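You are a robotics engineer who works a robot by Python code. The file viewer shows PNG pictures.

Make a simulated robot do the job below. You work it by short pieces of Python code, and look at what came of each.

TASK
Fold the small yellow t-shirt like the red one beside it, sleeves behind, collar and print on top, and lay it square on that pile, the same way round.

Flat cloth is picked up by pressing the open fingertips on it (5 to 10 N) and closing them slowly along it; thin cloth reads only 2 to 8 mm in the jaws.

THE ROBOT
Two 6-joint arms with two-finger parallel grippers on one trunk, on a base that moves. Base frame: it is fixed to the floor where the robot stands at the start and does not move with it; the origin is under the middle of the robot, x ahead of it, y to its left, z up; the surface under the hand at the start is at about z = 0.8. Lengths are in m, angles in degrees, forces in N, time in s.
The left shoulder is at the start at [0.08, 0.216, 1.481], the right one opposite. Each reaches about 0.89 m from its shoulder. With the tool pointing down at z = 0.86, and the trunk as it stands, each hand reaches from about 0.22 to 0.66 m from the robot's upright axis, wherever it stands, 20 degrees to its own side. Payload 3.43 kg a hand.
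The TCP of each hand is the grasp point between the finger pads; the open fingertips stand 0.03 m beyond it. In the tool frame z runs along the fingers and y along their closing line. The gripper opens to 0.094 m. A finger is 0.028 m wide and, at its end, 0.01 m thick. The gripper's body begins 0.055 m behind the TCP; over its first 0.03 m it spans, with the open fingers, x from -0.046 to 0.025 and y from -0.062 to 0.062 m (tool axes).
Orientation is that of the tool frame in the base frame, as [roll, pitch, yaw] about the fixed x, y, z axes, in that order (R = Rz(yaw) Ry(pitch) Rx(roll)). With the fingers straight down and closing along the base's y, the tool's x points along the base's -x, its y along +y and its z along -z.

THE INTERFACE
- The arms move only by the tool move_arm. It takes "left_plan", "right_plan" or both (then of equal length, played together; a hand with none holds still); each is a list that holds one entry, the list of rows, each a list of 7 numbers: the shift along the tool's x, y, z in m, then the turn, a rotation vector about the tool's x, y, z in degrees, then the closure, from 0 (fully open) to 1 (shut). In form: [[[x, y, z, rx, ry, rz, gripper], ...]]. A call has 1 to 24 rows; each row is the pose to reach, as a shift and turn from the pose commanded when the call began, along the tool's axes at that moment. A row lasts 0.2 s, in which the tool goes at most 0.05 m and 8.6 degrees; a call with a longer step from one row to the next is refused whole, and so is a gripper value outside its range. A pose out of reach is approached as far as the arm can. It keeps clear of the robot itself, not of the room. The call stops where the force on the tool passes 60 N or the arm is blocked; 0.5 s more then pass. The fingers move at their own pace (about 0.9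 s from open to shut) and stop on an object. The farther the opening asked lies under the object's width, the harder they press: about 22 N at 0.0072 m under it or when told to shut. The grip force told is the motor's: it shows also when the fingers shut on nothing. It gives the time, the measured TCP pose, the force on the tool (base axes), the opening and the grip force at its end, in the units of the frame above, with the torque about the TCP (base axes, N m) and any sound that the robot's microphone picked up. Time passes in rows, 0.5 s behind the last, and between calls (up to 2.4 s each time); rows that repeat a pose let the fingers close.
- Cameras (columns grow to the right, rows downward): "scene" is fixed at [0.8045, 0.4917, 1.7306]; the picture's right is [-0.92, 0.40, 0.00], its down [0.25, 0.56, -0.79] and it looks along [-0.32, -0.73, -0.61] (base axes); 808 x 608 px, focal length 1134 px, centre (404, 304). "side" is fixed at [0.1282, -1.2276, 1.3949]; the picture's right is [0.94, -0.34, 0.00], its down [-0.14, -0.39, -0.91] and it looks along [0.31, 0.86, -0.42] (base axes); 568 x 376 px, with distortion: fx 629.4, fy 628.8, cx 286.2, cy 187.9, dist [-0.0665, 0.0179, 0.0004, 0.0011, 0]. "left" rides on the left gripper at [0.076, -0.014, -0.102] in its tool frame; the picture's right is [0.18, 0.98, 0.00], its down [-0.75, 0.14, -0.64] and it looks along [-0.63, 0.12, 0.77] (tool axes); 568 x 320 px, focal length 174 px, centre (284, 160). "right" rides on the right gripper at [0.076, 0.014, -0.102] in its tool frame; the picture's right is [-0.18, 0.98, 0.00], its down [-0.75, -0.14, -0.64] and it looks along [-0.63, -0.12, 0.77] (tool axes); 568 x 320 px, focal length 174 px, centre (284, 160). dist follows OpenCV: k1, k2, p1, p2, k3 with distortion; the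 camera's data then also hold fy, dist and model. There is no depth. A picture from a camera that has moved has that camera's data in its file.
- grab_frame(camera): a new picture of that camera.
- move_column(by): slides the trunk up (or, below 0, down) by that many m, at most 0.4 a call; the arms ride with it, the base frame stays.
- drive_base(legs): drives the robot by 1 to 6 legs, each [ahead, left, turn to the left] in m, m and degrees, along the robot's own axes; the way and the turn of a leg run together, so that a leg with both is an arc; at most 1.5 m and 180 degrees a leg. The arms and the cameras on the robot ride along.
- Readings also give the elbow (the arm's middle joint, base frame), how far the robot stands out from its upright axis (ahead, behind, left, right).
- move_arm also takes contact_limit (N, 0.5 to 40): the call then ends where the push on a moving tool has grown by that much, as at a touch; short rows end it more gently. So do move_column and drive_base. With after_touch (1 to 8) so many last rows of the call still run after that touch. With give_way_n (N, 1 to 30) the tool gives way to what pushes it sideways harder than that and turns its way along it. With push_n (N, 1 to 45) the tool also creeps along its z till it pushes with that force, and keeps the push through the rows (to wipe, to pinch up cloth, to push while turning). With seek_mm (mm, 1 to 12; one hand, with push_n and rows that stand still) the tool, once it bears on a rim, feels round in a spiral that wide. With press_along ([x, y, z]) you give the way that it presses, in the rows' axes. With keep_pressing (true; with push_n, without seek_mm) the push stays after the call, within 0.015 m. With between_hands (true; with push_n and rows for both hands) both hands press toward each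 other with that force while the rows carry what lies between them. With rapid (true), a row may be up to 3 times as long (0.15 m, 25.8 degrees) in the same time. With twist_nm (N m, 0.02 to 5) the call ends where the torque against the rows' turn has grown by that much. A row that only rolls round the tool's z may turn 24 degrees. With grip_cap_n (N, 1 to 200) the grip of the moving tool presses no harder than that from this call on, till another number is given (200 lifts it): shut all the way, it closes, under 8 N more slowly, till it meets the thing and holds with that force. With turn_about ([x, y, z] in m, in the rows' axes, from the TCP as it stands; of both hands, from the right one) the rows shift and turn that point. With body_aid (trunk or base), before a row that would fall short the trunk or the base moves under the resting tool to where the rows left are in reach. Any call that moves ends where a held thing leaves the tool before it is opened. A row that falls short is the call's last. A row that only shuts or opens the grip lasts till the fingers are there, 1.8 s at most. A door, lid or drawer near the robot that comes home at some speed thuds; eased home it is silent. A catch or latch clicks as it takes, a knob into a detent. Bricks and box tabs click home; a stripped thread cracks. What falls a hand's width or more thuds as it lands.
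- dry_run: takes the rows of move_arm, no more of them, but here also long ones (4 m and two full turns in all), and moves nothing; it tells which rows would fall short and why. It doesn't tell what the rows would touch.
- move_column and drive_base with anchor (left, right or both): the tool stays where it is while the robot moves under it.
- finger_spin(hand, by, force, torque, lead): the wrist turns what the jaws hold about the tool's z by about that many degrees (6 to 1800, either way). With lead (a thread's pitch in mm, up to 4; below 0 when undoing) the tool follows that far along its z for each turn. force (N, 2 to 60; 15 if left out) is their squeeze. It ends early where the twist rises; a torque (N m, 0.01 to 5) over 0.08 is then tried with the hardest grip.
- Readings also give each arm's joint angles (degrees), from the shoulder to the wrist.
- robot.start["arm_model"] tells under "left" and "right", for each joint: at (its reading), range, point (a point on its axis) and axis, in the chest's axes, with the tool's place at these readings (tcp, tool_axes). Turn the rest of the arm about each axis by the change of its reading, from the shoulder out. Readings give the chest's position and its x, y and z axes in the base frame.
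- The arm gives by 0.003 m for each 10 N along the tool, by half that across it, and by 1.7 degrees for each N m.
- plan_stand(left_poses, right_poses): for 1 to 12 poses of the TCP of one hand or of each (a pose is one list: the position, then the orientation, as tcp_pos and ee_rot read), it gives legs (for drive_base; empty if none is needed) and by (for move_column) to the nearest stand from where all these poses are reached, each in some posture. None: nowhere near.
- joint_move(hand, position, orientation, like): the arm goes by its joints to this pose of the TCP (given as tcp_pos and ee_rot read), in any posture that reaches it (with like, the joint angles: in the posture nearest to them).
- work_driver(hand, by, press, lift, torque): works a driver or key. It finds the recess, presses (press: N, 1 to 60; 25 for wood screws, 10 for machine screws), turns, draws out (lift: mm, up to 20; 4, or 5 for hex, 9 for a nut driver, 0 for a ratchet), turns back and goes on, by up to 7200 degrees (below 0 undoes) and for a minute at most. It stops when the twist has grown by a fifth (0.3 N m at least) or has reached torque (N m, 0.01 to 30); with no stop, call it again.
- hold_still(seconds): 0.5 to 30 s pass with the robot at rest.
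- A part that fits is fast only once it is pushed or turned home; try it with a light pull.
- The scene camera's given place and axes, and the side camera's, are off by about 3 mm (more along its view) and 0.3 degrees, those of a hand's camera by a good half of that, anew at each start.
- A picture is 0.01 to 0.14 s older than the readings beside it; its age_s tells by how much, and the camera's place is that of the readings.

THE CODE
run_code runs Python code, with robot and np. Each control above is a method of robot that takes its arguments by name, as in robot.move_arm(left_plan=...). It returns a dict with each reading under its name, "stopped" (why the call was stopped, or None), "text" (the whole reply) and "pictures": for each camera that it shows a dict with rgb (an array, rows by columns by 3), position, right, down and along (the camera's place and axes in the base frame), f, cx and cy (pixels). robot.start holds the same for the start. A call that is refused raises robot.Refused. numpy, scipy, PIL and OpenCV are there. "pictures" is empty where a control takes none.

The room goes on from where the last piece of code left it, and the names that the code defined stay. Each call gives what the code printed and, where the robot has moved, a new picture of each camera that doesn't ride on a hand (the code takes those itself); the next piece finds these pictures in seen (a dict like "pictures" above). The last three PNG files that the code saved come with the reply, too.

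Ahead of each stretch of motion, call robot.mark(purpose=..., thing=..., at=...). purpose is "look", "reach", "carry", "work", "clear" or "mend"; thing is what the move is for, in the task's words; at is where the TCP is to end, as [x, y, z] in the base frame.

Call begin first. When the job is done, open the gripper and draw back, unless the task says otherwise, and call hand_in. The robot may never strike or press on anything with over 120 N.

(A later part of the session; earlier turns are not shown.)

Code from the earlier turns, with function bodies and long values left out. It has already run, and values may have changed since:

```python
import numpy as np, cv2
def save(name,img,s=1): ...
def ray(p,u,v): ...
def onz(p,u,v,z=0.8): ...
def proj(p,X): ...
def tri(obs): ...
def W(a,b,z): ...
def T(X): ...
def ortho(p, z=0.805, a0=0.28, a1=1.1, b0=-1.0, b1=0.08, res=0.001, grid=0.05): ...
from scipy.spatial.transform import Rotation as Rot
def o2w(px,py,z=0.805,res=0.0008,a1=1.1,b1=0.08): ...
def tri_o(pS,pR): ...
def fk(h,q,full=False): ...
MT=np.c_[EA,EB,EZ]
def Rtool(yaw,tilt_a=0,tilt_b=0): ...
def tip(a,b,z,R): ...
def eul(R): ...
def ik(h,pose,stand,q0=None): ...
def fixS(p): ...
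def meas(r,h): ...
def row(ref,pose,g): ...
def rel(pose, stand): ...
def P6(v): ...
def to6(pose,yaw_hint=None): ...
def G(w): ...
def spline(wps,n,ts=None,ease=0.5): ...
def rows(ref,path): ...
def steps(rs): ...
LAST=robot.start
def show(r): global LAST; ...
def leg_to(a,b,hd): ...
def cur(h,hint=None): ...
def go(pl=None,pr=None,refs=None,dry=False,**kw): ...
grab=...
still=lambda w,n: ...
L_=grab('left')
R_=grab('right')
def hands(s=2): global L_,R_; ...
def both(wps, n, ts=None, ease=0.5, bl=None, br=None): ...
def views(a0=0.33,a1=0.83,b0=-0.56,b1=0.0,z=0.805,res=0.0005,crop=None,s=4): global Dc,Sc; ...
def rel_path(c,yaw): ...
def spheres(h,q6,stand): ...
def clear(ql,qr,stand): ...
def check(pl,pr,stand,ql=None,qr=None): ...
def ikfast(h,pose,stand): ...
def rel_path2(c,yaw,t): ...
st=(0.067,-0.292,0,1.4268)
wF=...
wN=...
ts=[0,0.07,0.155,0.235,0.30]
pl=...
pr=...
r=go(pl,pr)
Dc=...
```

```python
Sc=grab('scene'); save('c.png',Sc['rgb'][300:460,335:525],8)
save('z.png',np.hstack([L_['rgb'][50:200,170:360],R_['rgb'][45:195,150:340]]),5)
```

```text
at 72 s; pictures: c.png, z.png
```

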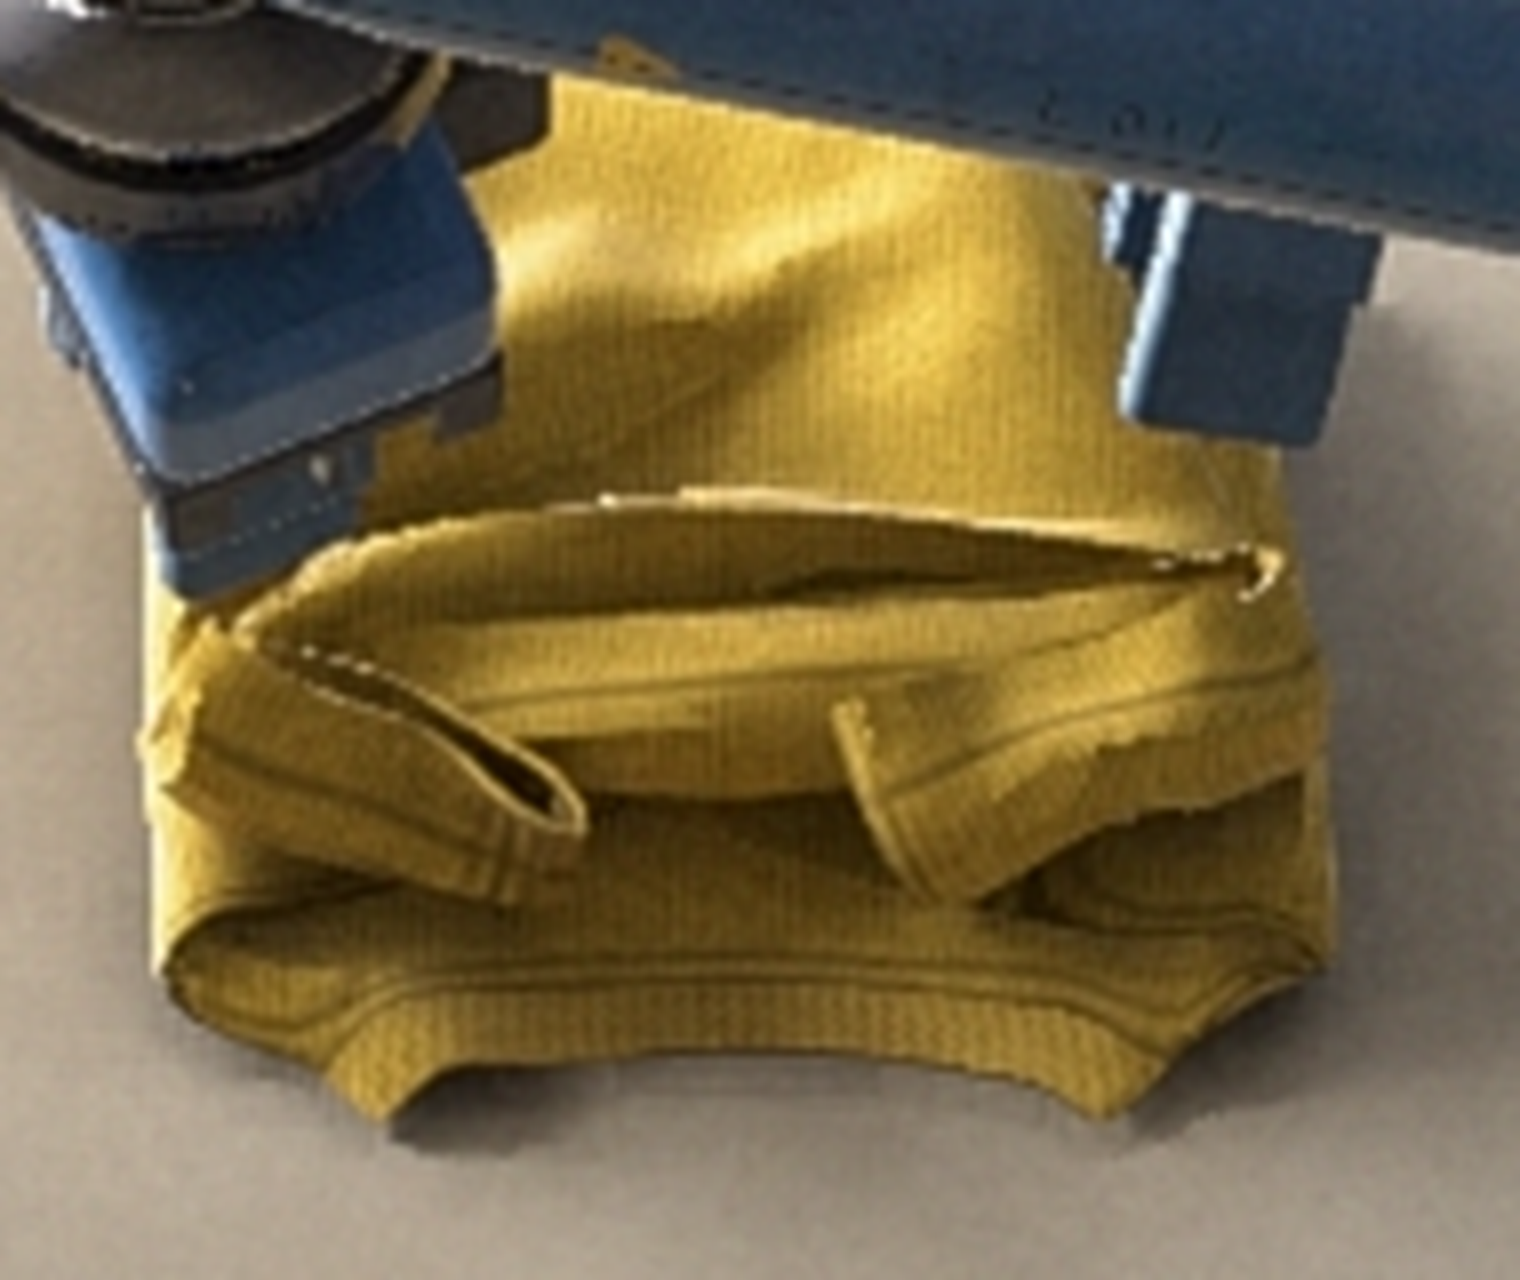

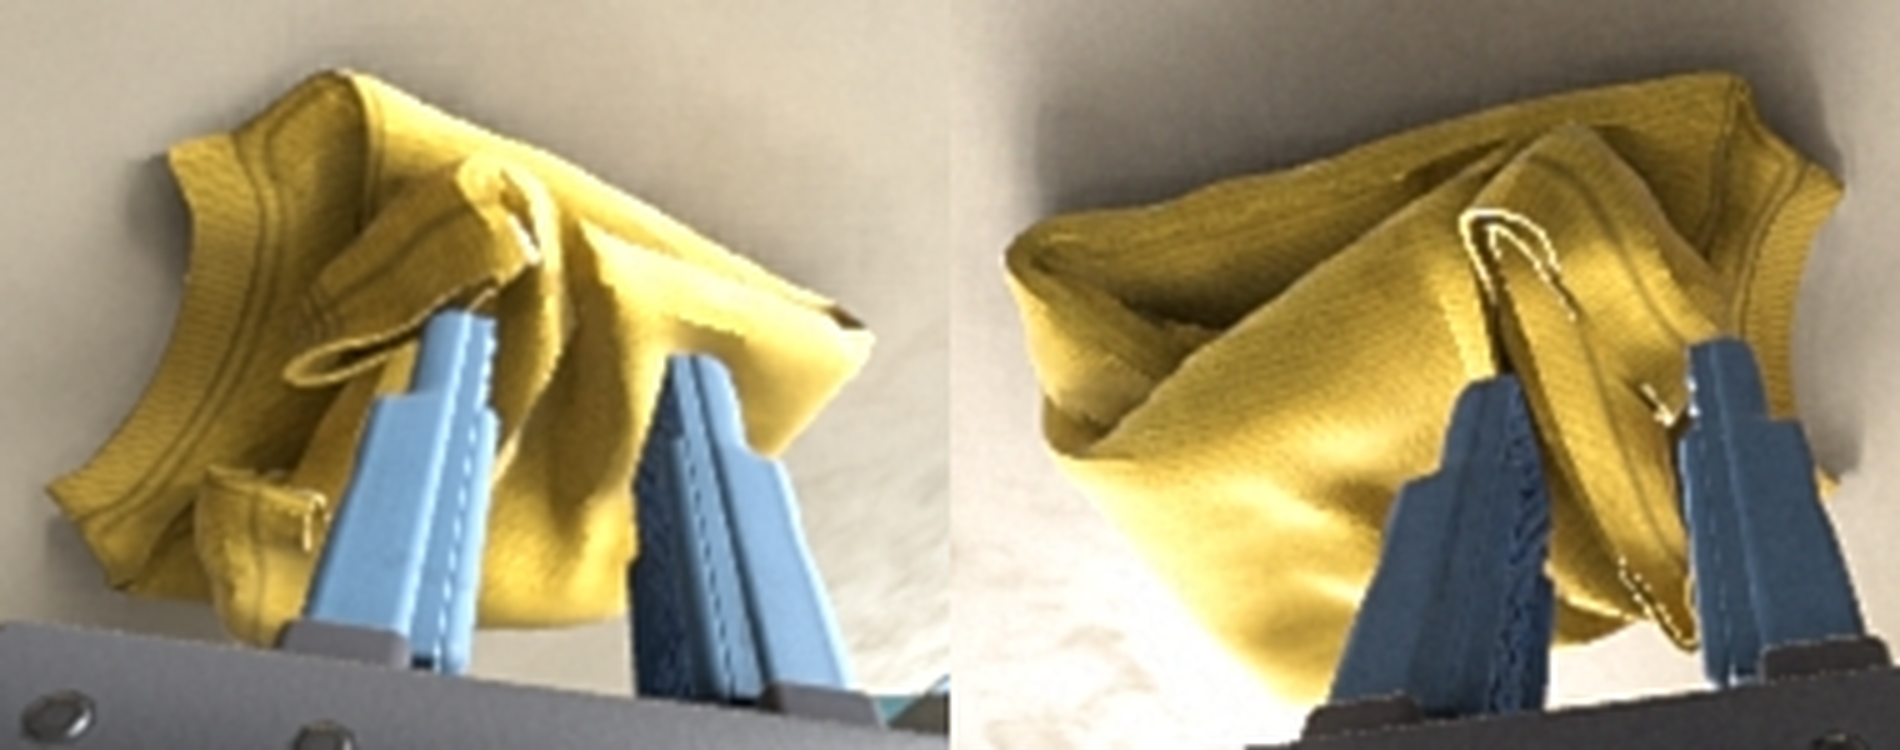

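```python
def tt(*obs): X,e=tri(obs); return T(X).round(4),np.round(e,4)
print('near top',tt((Sc,493.75,370),(Dc,204.4,289.4),(R_,255,88)))
print('far top',tt((Sc,361.9,378.75),(Dc,304.4,277.3),(L_,274,93)))
print('near root',tt((Sc,500.6,396.3),(R_,273,70)))
print('far root',tt((Sc,335+150/8,300+760/8),(L_,170+470/5,50+160/5)))
print('far flap tip',tt((Sc,335+585/8,300+825/8),(Dc,170+830/8,255+160/8),(L_,170+287/5,50+372/5)))
print('near flap tip',tt((Sc,335+845/8,300+705/8),(Dc,170+630/8,255+205/8),(L_,170+320/5,50+495/5)))
print('neck far',tt((Sc,335+380/8,300+1118/8),(L_,170+168/5,50+148/5)))
print('neck near',tt((Sc,335+1110/8,300+1118/8),(L_,170+48/5,50+487/5),(R_,150+(1843-950)/5,45+187/5)))
print('near crease corner',tt((Dc,170+143/8,255+738/8),(R_,150+(1005-950)/5,45+252/5)))
print('far crease corner',tt((Dc,170+1158/8,255+775/8),(L_,170+870/5,50+328/5)))
print('tuck end',tt((Dc,170+368/8,255+780/8),(R_,150+(1075-950)/5,45+450/5)))
print('crease bottom',[T(onz(Dc,170+u/8,255+v/8,0.812)).round(3) for u,v in [(400,850),(750,856),(1100,850)]])
```

```text
near top (array([ 0.4216, -0.2565,  0.8356]), array([0.0018, 0.0015, 0.0013]))
far top (array([ 0.5811, -0.2263,  0.8447]), array([0.0027, 0.0042, 0.0061]))
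near root (array([ 0.4163, -0.2356,  0.8115]), array([0.0019, 0.0019]))
far root (array([ 0.5894, -0.2139,  0.8337]), array([0., 0.]))
far flap tip (array([ 0.5261, -0.201 ,  0.8321]), array([0.    , 0.0003, 0.0003]))
near flap tip (array([ 0.4881, -0.2249,  0.8338]), array([0.0007, 0.0016, 0.002 ]))
neck far (array([ 0.5556, -0.1693,  0.805 ]), array([0.0005, 0.0005]))
neck near (array([ 0.4507, -0.1715,  0.8024]), array([0.0009, 0.0007, 0.0012]))
near crease corner (array([ 0.4157, -0.3697,  0.8135]), array([0.0006, 0.0006]))
far crease corner (array([ 0.5956, -0.3823,  0.8245]), array([0.0011, 0.0011]))
tuck end (array([ 0.4626, -0.3858,  0.8217]), array([0.0041, 0.0041]))
crease bottom [array([ 0.465, -0.395,  0.812]), array([ 0.526, -0.393,  0.812]), array([ 0.587, -0.388,  0.812])]
at 72 s; pictures: none, as the robot has not moved
```

```python
wc=0.006
f0=cur('left',0); n0=cur('right',180)
wF=[f0,[0.573,-0.262,0.885,12,1,-10,0.012],[0.569,-0.272,0.85,6,0,0,wc],[0.569,-0.270,0.827,5,0,2,wc],[0.570,-0.235,0.827,7,0,-4,wc],[0.571,-0.208,0.822,11,0,-16,wc],[0.571,-0.199,0.808,13,0,-24,wc]]
wN=[n0,[0.436,-0.28,0.875,180,9,16,0.012],[0.437,-0.289,0.835,180,4,21,wc],[0.437,-0.288,0.814,180,2,21,wc],[0.437,-0.288,0.814,180,2,21,wc],[0.437,-0.288,0.814,180,2,21,wc],[0.437,-0.288,0.814,180,2,21,wc]]
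ts=[0,4,7,10,14,18,21]
pl=spline(wF,21,ts,ease=0); pr=spline(wN,21,ts,ease=0)
for u,v in list(zip(pl,pr))[::2]:
    ql,dl=ikfast('left',P6(u),st); qr,dr=ikfast('right',P6(v),st); print(ql.round(0),round(dl,3),qr.round(0),round(dr,3),clear(ql,qr,st))
robot.mark(purpose='mend',thing='yellow t-shirt',at=P6(pl[-1])[0].tolist())
r=go(pl,pr)
def look(z=0.82,b0=-0.47,b1=-0.15):
    global Dc,Sc
    hands(); Dc=grab('side'); Sc=grab('scene')
    save('d.png',np.hstack([cv2.resize(Dc['rgb'][245:376,170:340],None,fx=5,fy=5,interpolation=cv2.INTER_CUBIC),cv2.resize(Sc['rgb'][300:464,335:525],(760,655),interpolation=cv2.INTER_CUBIC)]))
    save('z.png',np.hstack([L_['rgb'][40:200,150:380],R_['rgb'][40:200,150:380]]),4)
if r: look()
```

```text
[  -8.   12.   90.   23.  -97. -147.] 0.534 [-43.  -2. 110.  -2. -95.  43.] 0.454 (0.062, 13, 38)
[ -16.   14.   89.   13.  -98. -147.] 0.539 [-36.  -7. 112.   5. -89.  36.] 0.444 (0.07, 13, 38)
[ -22.   16.   85.    5.  -98. -148.] 0.553 [-30.  -9. 109.  12. -84.  31.] 0.455 (0.068, 25, 25)
[ -25.   18.   77.    0.  -95. -149.] 0.578 [-26.  -8. 103.  17. -82.  26.] 0.482 (0.059, 25, 25)
[ -26.   18.   73.   -2.  -92. -149.] 0.591 [-26.  -7.  99.  18. -81.  25.] 0.5 (0.055, 25, 25)
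[ -25.   18.   73.   -1.  -92. -150.] 0.591 [-26.  -7.  98.  18. -81.  24.] 0.503 (0.058, 25, 25)
[ -21.   16.   76.    2.  -91. -153.] 0.581 [-26.  -7.  98.  18. -81.  24.] 0.503 (0.069, 25, 37)
[ -16.   14.   79.    6.  -91. -156.] 0.574 [-26.  -7.  98.  18. -81.  24.] 0.503 (0.081, 25, 37)
[ -11.   12.   79.   13.  -89. -159.] 0.572 [-26.  -7.  98.  18. -81.  24.] 0.503 (0.096, 25, 37)
[  -7.   12.   78.   19.  -88. -162.] 0.576 [-26.  -7.  98.  18. -81.  24.] 0.503 (0.109, 25, 37)
[  -4.   12.   74.   24.  -85. -165.] 0.587 [-26.  -7.  98.  18. -81.  24.] 0.503 (0.12, 37, 37)
left max step (0.0179, 6.02)
right max step (0.0173, 3.95)
t 76.1 stopped None
left [0.5715, -0.1998, 0.8109, 13.1398, -0.2047, -24.0014] F [0.0, 0.1, 5.8] w 0.0052 f 0.0 q [-3.5, 12.2, 0.0, 74.6, 24.0, -85.7, -164.8]
right [0.4373, -0.2873, 0.8143, 179.9707, 2.0562, 20.9903] F [-1.2, -0.6, 4.5] w 0.0057 f 0.1 q [-25.8, -6.3, 0.0, 97.7, 18.2, -80.6, 24.5]
left joints allow a turn about the tool's z of: [0.0, -330.0] | right joints allow a turn about the tool's z of: [140.0, -190.0] | trunk travel left (down, up): [-0.758, 0.082] | robot x, y, heading: [-0.0509, -0.2938, -22.9] | stands out: [0.6, 0.38, 0.36, 0.34] | chest position: [-0.0543, -0.2947, 1.427]
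at 77 s; pictures: scene, side, h.png, d.png, z.png
```

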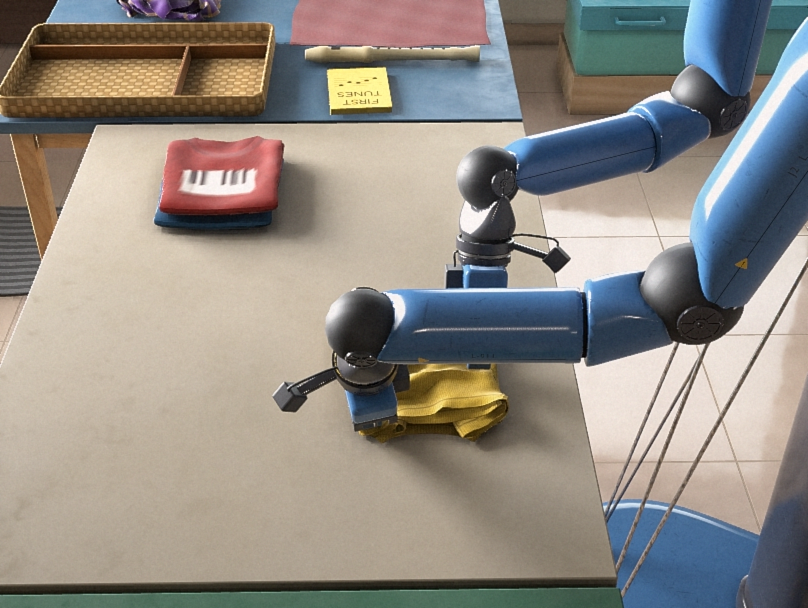

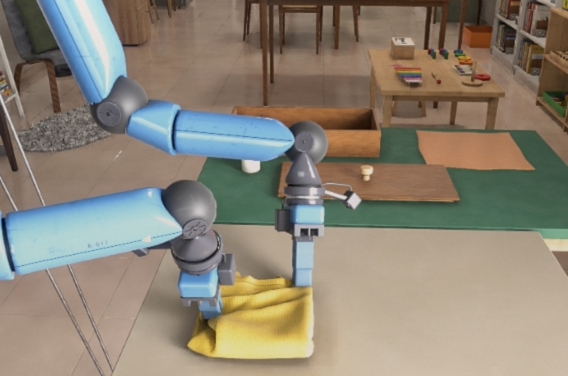

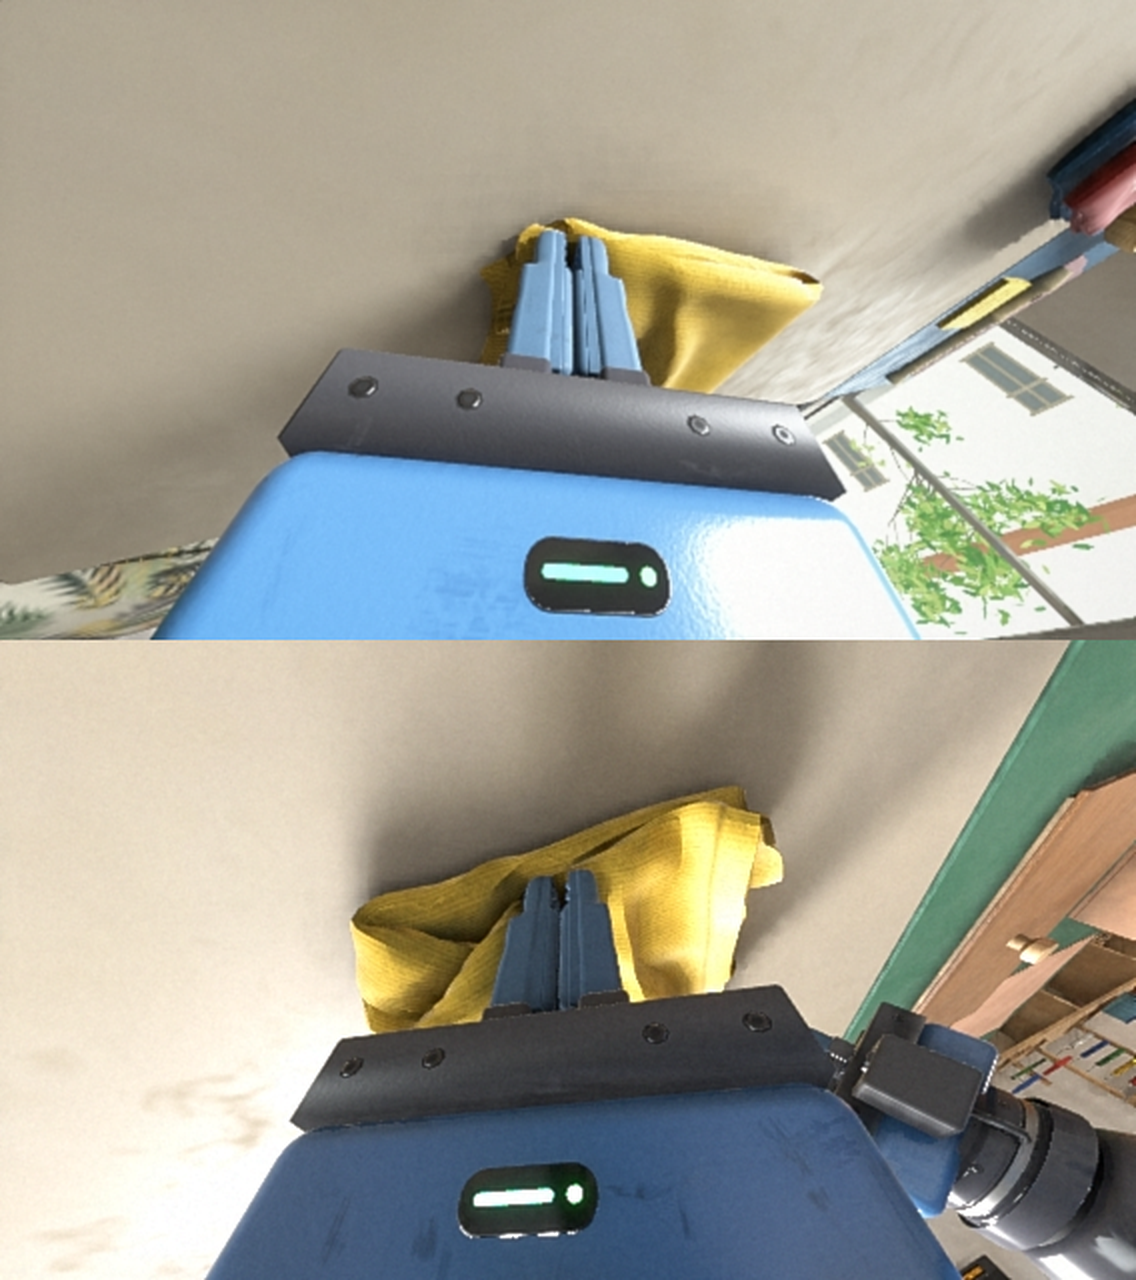

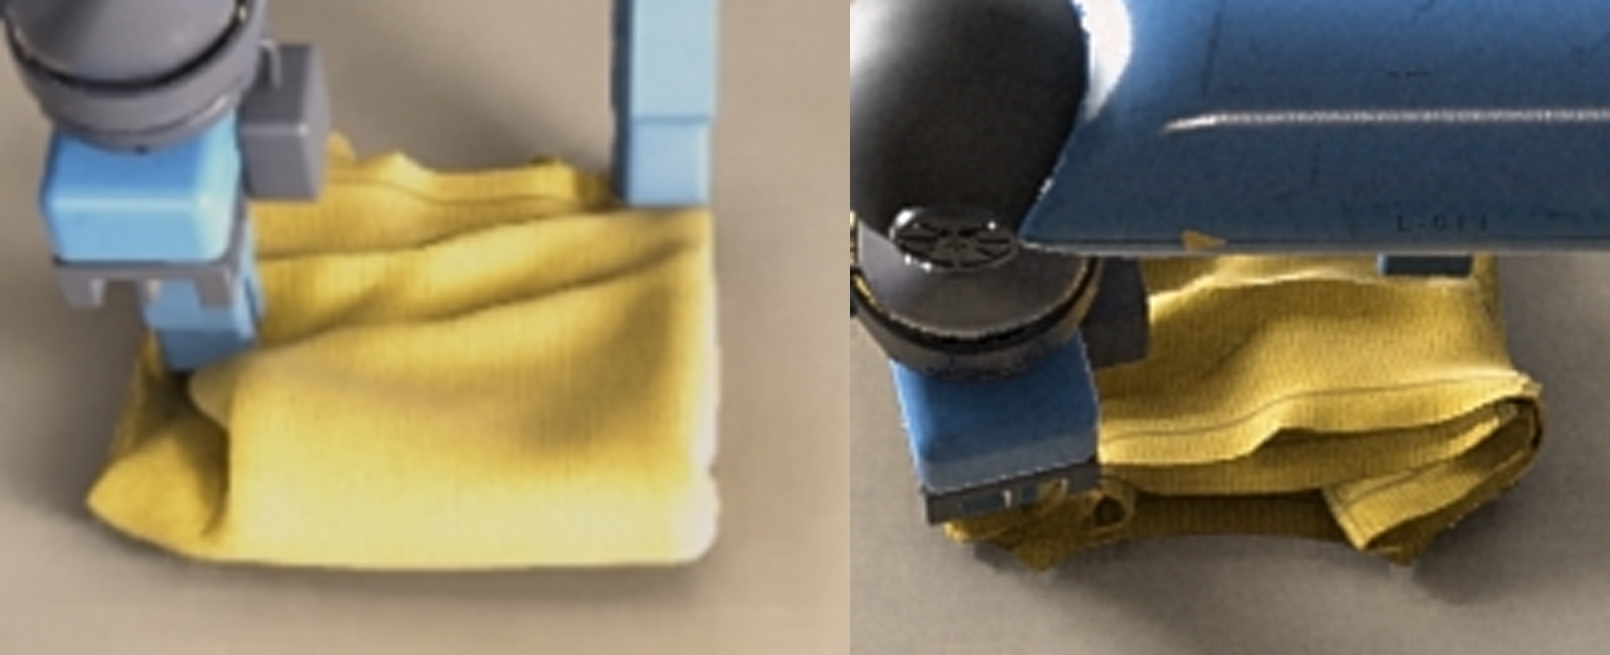

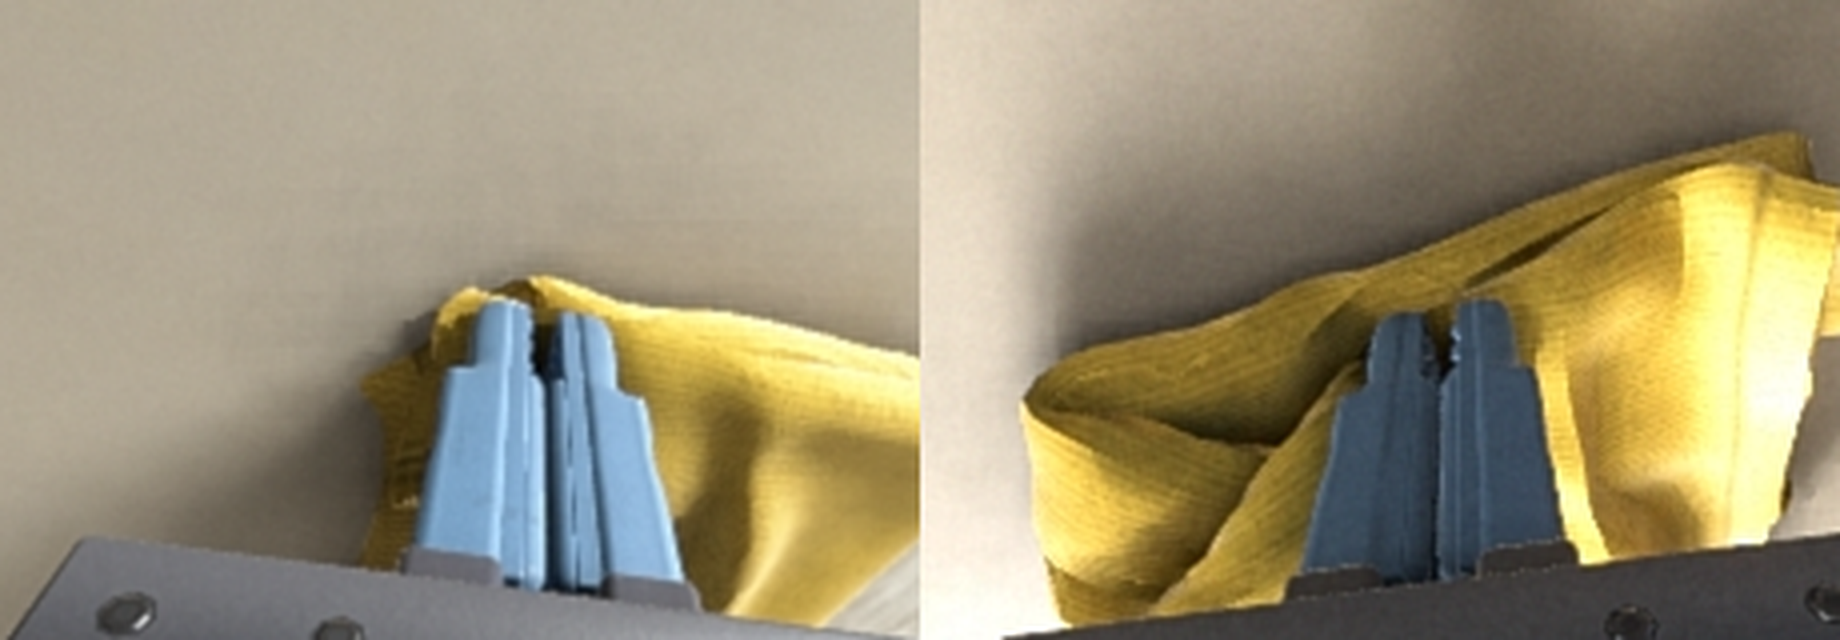

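```python
f0=cur('left',0); n0=cur('right',180); f0[6]=wc; n0[6]=wc
fh=f0.copy(); fh[2]-=0.0015
wF=[fh,fh,fh,fh,fh,fh,[0.572,-0.203,0.84,13,1,-22,wc],[0.572,-0.215,0.872,12,5,-14,0.02]]
wN=[n0,[0.437,-0.284,0.828,180,2,20,wc],[0.436,-0.255,0.829,180,2,14,wc],[0.435,-0.228,0.824,180,2,8,wc],[0.435,-0.218,0.811,180,2,4,wc],[0.435,-0.218,0.811,180,2,4,wc],[0.436,-0.222,0.842,180,5,6,wc],[0.44,-0.235,0.872,180,11,12,0.02]]
ts=[0,2,5,8,11,12,15,18]
pl=spline(wF,18,ts,ease=0); pr=spline(wN,18,ts,ease=0)
for u,v in list(zip(pl,pr))[1::2]:
    ql,dl=ikfast('left',P6(u),st); qr,dr=ikfast('right',P6(v),st); print(ql.round(0),round(dl,3),qr.round(0),round(dr,3),clear(ql,qr,st))
robot.mark(purpose='mend',thing='yellow t-shirt',at=P6(pr[11])[0].tolist())
r=go(pl,pr,refs={'left':P6(fh),'right':P6(n0-np.array([0,0,0.001,0,0,0,0]))})
if r: look()
```

```text
[  -4.   12.   74.   24.  -85. -165.] 0.587 [-27.  -6. 100.  17. -83.  27.] 0.493 (0.117, 25, 37)
[  -4.   12.   74.   24.  -85. -165.] 0.587 [-32.  -4.  99.  13. -85.  32.] 0.499 (0.101, 25, 37)
[  -4.   12.   74.   24.  -85. -165.] 0.587 [-37.  -1.  96.   8. -87.  37.] 0.511 (0.084, 24, 37)
[  -4.   12.   74.   24.  -85. -165.] 0.587 [-41.   3.  92.   5. -88.  41.] 0.526 (0.073, 24, 37)
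[  -4.   12.   74.   24.  -85. -165.] 0.587 [-44.   5.  88.   2. -88.  44.] 0.543 (0.066, 14, 19)
[  -4.   12.   74.   24.  -85. -165.] 0.587 [-44.   6.  87.   1. -88.  44.] 0.547 (0.062, 14, 19)
[  -4.   11.   79.   23.  -88. -163.] 0.572 [-44.   4.  92.   1. -90.  44.] 0.528 (0.065, 13, 19)
[  -7.   10.   85.   20.  -91. -159.] 0.551 [-44.   1.  99.   1. -90.  44.] 0.501 (0.061, 14, 38)
[ -11.    9.   92.   13.  -93. -155.] 0.527 [-42.  -3. 106.   2. -87.  42.] 0.47 (0.056, 14, 38)
left max step (0.0132, 3.92)
right max step (0.0127, 3.46)
t 80.7 stopped None
left [0.572, -0.2147, 0.8709, 11.742, 4.9701, -13.975] F [0.0, 0.4, 0.2] w 0.0198 f 0.1 q [-11.2, 9.2, 0.0, 91.6, 12.7, -93.0, -155.4]
right [0.4399, -0.235, 0.8719, -179.8413, 10.9475, 11.9832] F [-1.0, -1.2, 0.0] w 0.02 f 0.0 q [-42.0, -3.0, 0.0, 105.9, 1.6, -86.8, 41.9]
left joints allow a turn about the tool's z of: [10.0, -320.0] | right joints allow a turn about the tool's z of: [130.0, -210.0] | trunk travel left (down, up): [-0.758, 0.082] | robot x, y, heading: [-0.0509, -0.2938, -22.9] | stands out: [0.59, 0.38, 0.36, 0.34] | chest position: [-0.0531, -0.2947, 1.4268]
at 81 s; pictures: scene, side, h.png, d.png, z.png
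```

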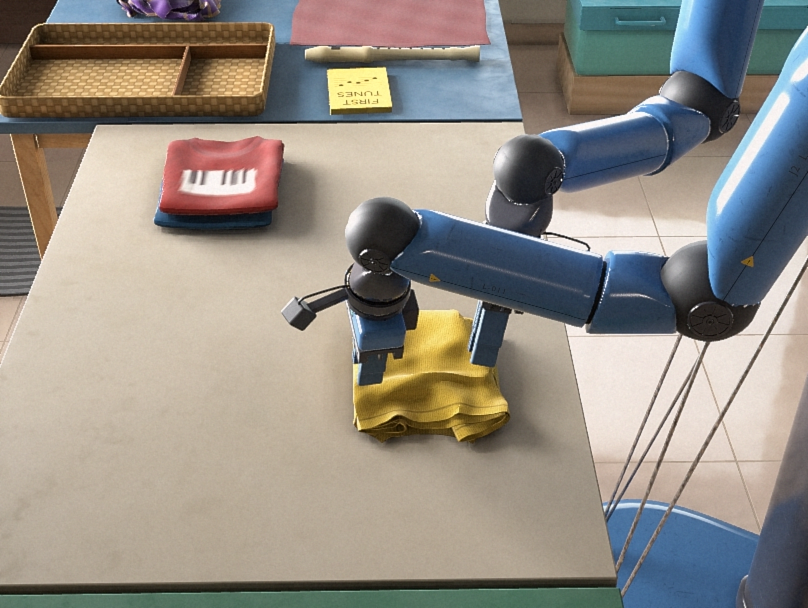

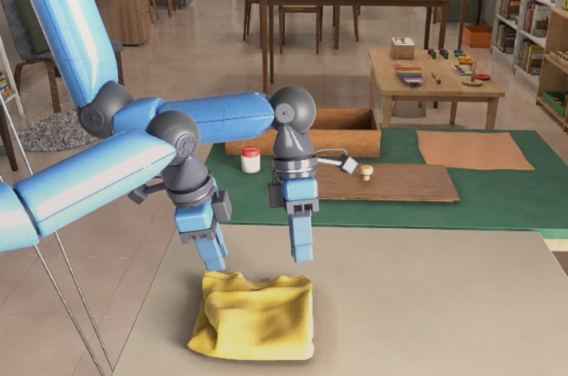

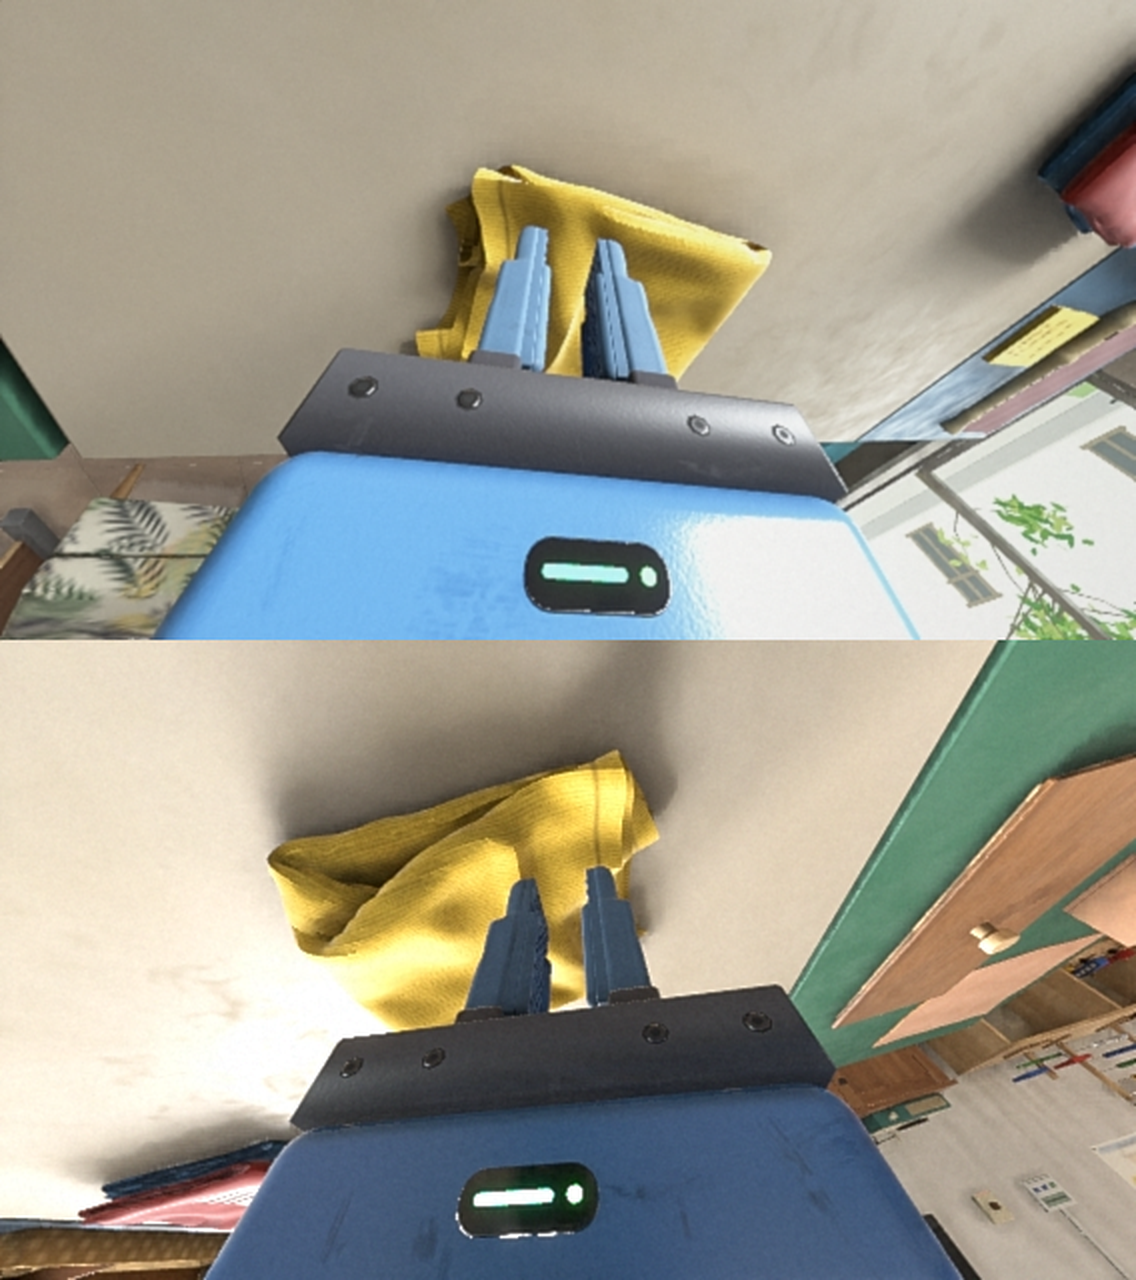

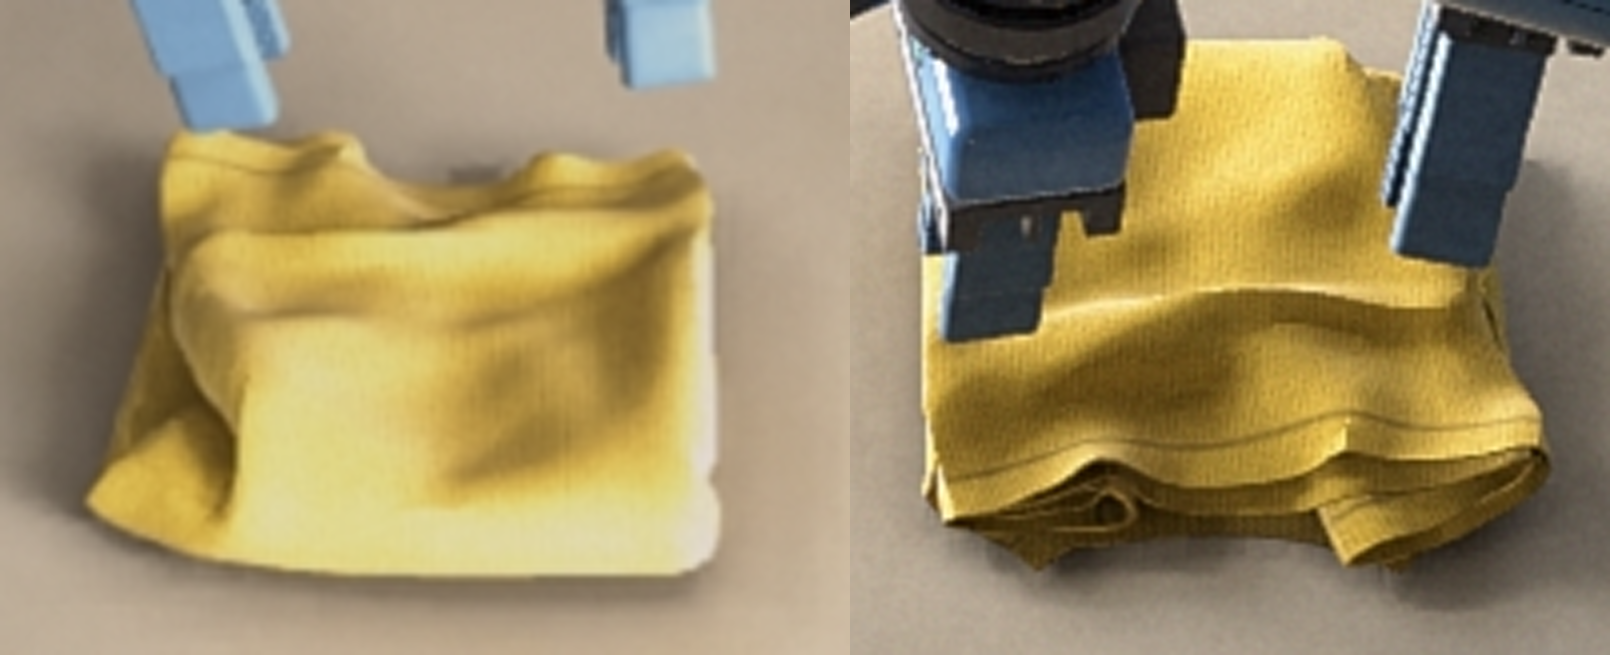

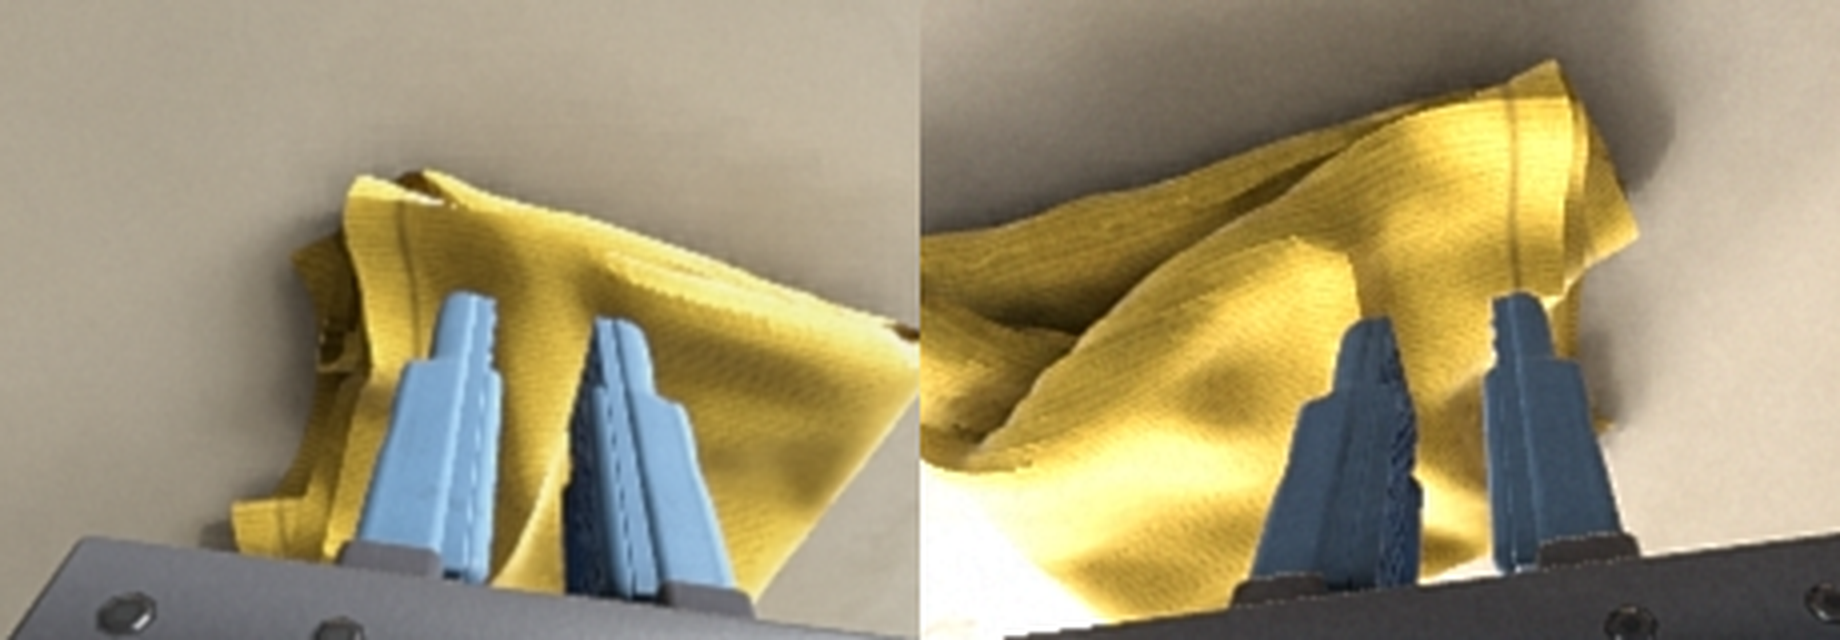

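```python
def Rfe(yaw,eps,phi):
    return MT@Rot.from_euler('x',phi,degrees=True).as_matrix()@Rot.from_euler('y',-eps,degrees=True).as_matrix()@MT.T@Rtool(yaw)
def mk(a,b,z,yaw,eps,phi,w=0):
    return np.r_[to6(tip(a,b,z,Rfe(yaw,eps,phi)),yaw),w]
def evalseq(seq,stand3,verbose=False):
    worst=1e9; cl=1e9
    for name,zs,u,v in seq:
        s=(*stand3,zs); ql,dl=ikfast('left',P6(u),s); qr,dr=ikfast('right',P6(v),s)
        m=min((0.679-dl)*500,(0.679-dr)*500,115+ql[4],115+qr[4],172-abs(ql[5]) if ql[5]<0 else -(188-ql[5]),147-ql[2],147-qr[2])
        c=clear(ql,qr,s); worst=min(worst,m); cl=min(cl,c[0])
        if verbose: print(name,zs,ql.round(0),round(dl,3),qr.round(0),round(dr,3),c)
    return worst,cl
def seqB(eF=15,eN=27,z0=1.427,z1=1.505,z2=1.34):
    return [('scoop',z0,mk(0.572,-0.37,0.82,0,eF,30),mk(0.474,-0.375,0.82,180,eN,42)),
     ('lift1',z1,mk(0.572,-0.37,0.90,0,eF,30),mk(0.474,-0.375,0.90,180,eN,42)),
     ('lift2',z1,mk(0.572,-0.37,1.05,0,eF,5),mk(0.474,-0.375,1.05,180,eN,25)),
     ('mid',z1,mk(0.72,-0.6,1.08,0,eF+3,-12),mk(0.62,-0.6,1.08,180,eN,10)),
     ('over',z1,mk(0.866,-0.83,1.08,0,eF+8,-28),mk(0.768,-0.83,1.08,180,eN+3,-8)),
     ('touch',z2,mk(0.866,-0.83,1.05,0,eF+8,-28),mk(0.768,-0.83,1.05,180,eN+3,-8)),
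     ('end',z2,mk(0.864,-0.64,0.85,0,eF+5,-42),mk(0.766,-0.64,0.85,180,eN+3,-18))]
for s3 in [(0.10,-0.56,-10),(0.10,-0.52,-10),(0.09,-0.56,-15)]:
    print(s3); evalseq(seqB(),s3,True)
```

```text
(0.1, -0.56, -10)
scoop 1.427 [ -12.   -5.   94.  -33.  -85. -160.] 0.52 [-60.   1.  79.   4. -32.  58.] 0.573 (0.024, 24, 25)
lift1 1.505 [ -12.   -5.   94.  -33.  -86. -160.] 0.519 [-60.   1.  79.   4. -32.  58.] 0.572 (0.024, 15, 20)
lift2 1.505 [   5.   -5.  126.   -7. -107. -178.] 0.375 [-65.   8. 105.  -9. -78.  60.] 0.475 (-0.013, 14, 38)
mid 1.505 [ -14.   23.   95.    3.  -96. -153.] 0.515 [-32.  12. 109.  -1. -92.  24.] 0.457 (0.023, 15, 38)
over 1.505 [ -23.   65.   12.   12.  -43. -147.] 0.708 [ -8.  28.  84.  -6. -81.  -5.] 0.557 (0.009, 24, 37)
touch 1.34 [ -23.   67.   31.    9.  -63. -142.] 0.675 [  -8.   37.   94.   -6. -101.   -7.] 0.517 (0.021, 24, 25)
end 1.34 [  -3.   43.   38.   41.  -55. -176.] 0.668 [-32.  33.  61. -27. -73.  21.] 0.624 (0.03, 24, 37)
(0.1, -0.52, -10)
scoop 1.427 [ -19.   -3.   91.  -33.  -89. -154.] 0.531 [-56.  -3.  84.  10. -33.  50.] 0.555 (0.024, 24, 25)
lift1 1.505 [ -19.   -3.   91.  -33.  -89. -155.] 0.53 [-56.  -3.  85.  10. -33.  50.] 0.554 (0.024, 24, 25)
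lift2 1.505 [  -3.   -4.  125.   -8. -108. -171.] 0.38 [-61.   3. 111.  -7. -78.  57.] 0.449 (-0.009, 14, 38)
mid 1.505 [ -18.   25.   91.    2.  -94. -149.] 0.532 [-26.  10. 111.   1. -92.  19.] 0.446 (0.029, 24, 25)
over 1.505 [ -26.   65.   12.   10.  -43. -143.] 0.729 [ -4.  28.  83.  -4. -80.  -9.] 0.559 (0.002, 25, 37)
touch 1.34 [ -26.   76.   12.    8.  -54. -141.] 0.698 [  -4.   37.   94.   -4. -100.  -10.] 0.52 (0.014, 24, 37)
end 1.34 [  -7.   47.   29.   42.  -49. -176.] 0.677 [-28.  30.  66. -26. -73.  16.] 0.612 (0.03, 24, 37)
(0.09, -0.56, -15)
scoop 1.427 [  -6.   -7.   95.  -33.  -85. -161.] 0.514 [-62.   5.  74.   8. -31.  52.] 0.587 (0.023, 15, 20)
lift1 1.505 [  -6.   -7.   96.  -33.  -85. -161.] 0.512 [-62.   5.  75.   8. -32.  52.] 0.585 (0.023, 15, 20)
lift2 1.505 [  12.   -6.  128.   -6. -107. -180.] 0.369 [-67.  11. 101.  -7. -76.  57.] 0.492 (-0.016, 14, 21)
mid 1.505 [  -8.   21.   97.    3.  -97. -154.] 0.506 [-36.  16. 103.  -1. -90.  23.] 0.483 (0.021, 15, 38)
over 1.505 [ -18.   65.   12.   13.  -43. -148.] 0.697 [-14.  32.  75.  -6. -78.  -4.] 0.584 (0.015, 24, 37)
touch 1.34 [ -18.   63.   40.    9.  -69. -142.] 0.664 [-14.  41.  87.  -6. -97.  -6.] 0.547 (0.021, 24, 25)
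end 1.34 [   3.   40.   43.   40.  -57. -175.] 0.66 [-37.  40.  49. -28. -68.  22.] 0.649 (0.03, 24, 37)
at 81 s; pictures: none, as the robot has not moved
```

```python
def seqB(eF=17,eN=28,z0=1.427,z1=1.505,z2=1.325):
    return [('hover',z0,mk(0.572,-0.42,0.86,2,eF,26),mk(0.472,-0.425,0.86,180,eN,42)),
     ('scoop',z0,mk(0.572,-0.37,0.815,0,eF,30),mk(0.472,-0.375,0.815,180,eN,42)),
     ('lift1',z1,mk(0.572,-0.37,0.893,0,eF,30),mk(0.472,-0.375,0.893,180,eN,42)),
     ('lift2',z1,mk(0.572,-0.42,0.98,0,eF,19),mk(0.472,-0.425,0.98,180,eN,36)),
     ('lift3',z1,mk(0.585,-0.50,1.06,0,eF+2,5),mk(0.485,-0.505,1.06,180,eN+3,26)),
     ('mid',z1,mk(0.72,-0.64,1.08,0,eF+3,-14),mk(0.62,-0.645,1.08,180,eN+4,8)),
     ('over',z1,mk(0.82,-0.76,1.08,0,eF+6,-28),mk(0.72,-0.765,1.08,180,eN+5,-6)),
     ('over',z2,mk(0.82,-0.76,1.08,0,eF+6,-28),mk(0.72,-0.765,1.08,180,eN+5,-6)),
     ('touch',z2,mk(0.868,-0.83,1.04,0,eF+7,-34),mk(0.768,-0.835,1.04,180,eN+6,-12)),
     ('half',z2,mk(0.866,-0.735,0.94,4,eF+6,-40),mk(0.766,-0.74,0.94,180,eN+4,-18)),
     ('end',z2,mk(0.864,-0.635,0.85,8,eF+5,-43),mk(0.764,-0.64,0.85,180,eN+2,-23))]
for s3 in [(0.10,-0.565,-12),(0.10,-0.58,-8)]:
    print(s3); print(evalseq(seqB(),s3,True))
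```

```text
(0.1, -0.565, -12)
hover 1.427 [ -16.   -6.  103.  -30.  -92. -156.] 0.484 [-57.  -5.  93.   8. -39.  52.] 0.524 (0.023, 15, 38)
scoop 1.427 [ -10.   -8.   95.  -34.  -82. -160.] 0.515 [-63.   3.  76.   1. -30.  61.] 0.583 (0.024, 24, 25)
lift1 1.505 [ -10.   -8.   95.  -34.  -82. -160.] 0.515 [-63.   3.  76.   1. -30.  61.] 0.583 (0.024, 24, 25)
lift2 1.505 [ -12.   -7.  113.  -24.  -96. -164.] 0.438 [-59.  -3. 101.   1. -53.  56.] 0.49 (0.013, 15, 38)
lift3 1.505 [ -16.   -0.  123.  -14. -107. -159.] 0.392 [-53.  -6. 121.  -3. -75.  48.] 0.403 (0.004, 14, 38)
mid 1.505 [ -15.   22.   95.    3.  -93. -149.] 0.515 [-30.   8. 112.  -3. -87.  20.] 0.444 (0.034, 15, 38)
over 1.505 [ -18.   40.   60.   11.  -66. -146.] 0.627 [-18.  20.  95.  -8. -82.   3.] 0.515 (0.031, 24, 37)
over 1.325 [ -18.   50.   75.   10.  -91. -141.] 0.584 [ -18.   35.  107.   -9. -109.   -1.] 0.464 (0.031, 24, 37)
touch 1.325 [ -20.   59.   46.   14.  -67. -142.] 0.655 [-12.  35.  96. -10. -96.  -8.] 0.512 (0.031, 24, 37)
half 1.325 [ -10.   44.   56.   27.  -63. -150.] 0.635 [-25.  31.  84. -22. -85.   4.] 0.556 (0.029, 24, 25)
end 1.325 [   0.   37.   50.   40.  -58. -164.] 0.647 [-36.  36.  57. -32. -75.  22.] 0.633 (0.023, 15, 19)
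(np.float64(5.735553272198544), 0.004)
(0.1, -0.58, -8)
hover 1.427 [ -18.   -5.  101.  -30.  -91. -158.] 0.49 [-57.  -5.  93.   4. -39.  58.] 0.523 (0.023, 15, 38)
scoop 1.427 [ -12.   -6.   93.  -34.  -81. -161.] 0.522 [-62.   3.  76.  -3. -30.  67.] 0.583 (0.022, 15, 19)
lift1 1.505 [ -12.   -6.   93.  -34.  -81. -161.] 0.522 [-62.   3.  76.  -3. -30.  67.] 0.583 (0.022, 15, 19)
lift2 1.505 [ -13.   -6.  112.  -23.  -96. -166.] 0.445 [-58.  -4. 101.  -2. -53.  60.] 0.489 (0.013, 15, 38)
lift3 1.505 [ -17.    1.  121.  -13. -106. -161.] 0.4 [-52.  -6. 121.  -5. -76.  51.] 0.401 (0.002, 14, 38)
mid 1.505 [ -18.   23.   93.    3.  -92. -151.] 0.523 [-29.   6. 114.  -4. -88.  22.] 0.435 (0.034, 15, 38)
over 1.505 [ -20.   42.   56.   12.  -65. -148.] 0.635 [-16.  18.  98.  -9. -84.   4.] 0.502 (0.031, 24, 37)
over 1.325 [ -20.   51.   72.   11.  -90. -142.] 0.593 [ -16.   33.  111.  -10. -111.   -0.] 0.45 (0.031, 24, 37)
touch 1.325 [ -23.   62.   41.   15.  -65. -144.] 0.663 [ -9.  33. 100. -11. -98.  -7.] 0.497 (0.031, 24, 37)
half 1.325 [ -13.   46.   52.   28.  -61. -152.] 0.645 [-22.  29.  87. -23. -87.   4.] 0.545 (0.029, 24, 25)
end 1.325 [  -3.   41.   44.   41.  -57. -167.] 0.658 [-34.  34.  61. -33. -77.  22.] 0.624 (0.021, 14, 19)
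(np.float64(3.9449932021573915), 0.002)
at 81 s; pictures: none, as the robot has not moved
```

```python
print(cur('left',0).round(3),cur('right',180).round(3),LAST['time_s'])
lg=leg_to(0.10,-0.565,-12); print(lg)
robot.mark(purpose='reach',thing='yellow t-shirt',at=W(0.572,-0.39,0.845).tolist())
r=robot.drive_base(legs=[lg]); show(r)
x,y,h0=r['robot x, y, heading']; print(T([x,y,0]),h0+23,T(r['chest position']))
hands(); views(z=0.82,a0=0.35,a1=0.95,b0=-0.9,b1=-0.12,res=0.0006)
```

```text
[  0.572  -0.215   0.871  11.742   4.97  -13.975   0.02 ] [ 4.40000e-01 -2.35000e-01  8.72000e-01  1.80159e+02  1.09470e+01
  1.19830e+01  2.00000e-02] 80.7
[0.0604686754663127, -0.27036685942002375, -12.100000000000001]
t 83.2 stopped None
left [0.607, -0.6007, 0.8709, -0.4562, 1.9055, -14.6097] F [0.9, 0.8, 0.5] w 0.0198 f 0.1 q [-11.2, 9.2, 0.0, 91.6, 12.7, -92.9, -155.4]
right [0.4737, -0.5923, 0.8719, 167.9576, 13.1568, 9.5188] F [1.4, -1.0, -0.6] w 0.02 f 0.0 q [-42.0, -2.9, 0.0, 105.8, 1.6, -86.8, 41.9]
trunk travel left (down, up): [-0.758, 0.082] | robot x, y, heading: [-0.1322, -0.5606, -35.5] | stands out: [0.59, 0.35, 0.34, 0.37] | chest position: [-0.1342, -0.5623, 1.4268]
[ 0.09735313 -0.56768968  0.        ] -12.5 [ 0.09617636 -0.570036    1.4268    ]
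at 83 s; pictures: scene, side, h.png, o1.png
```

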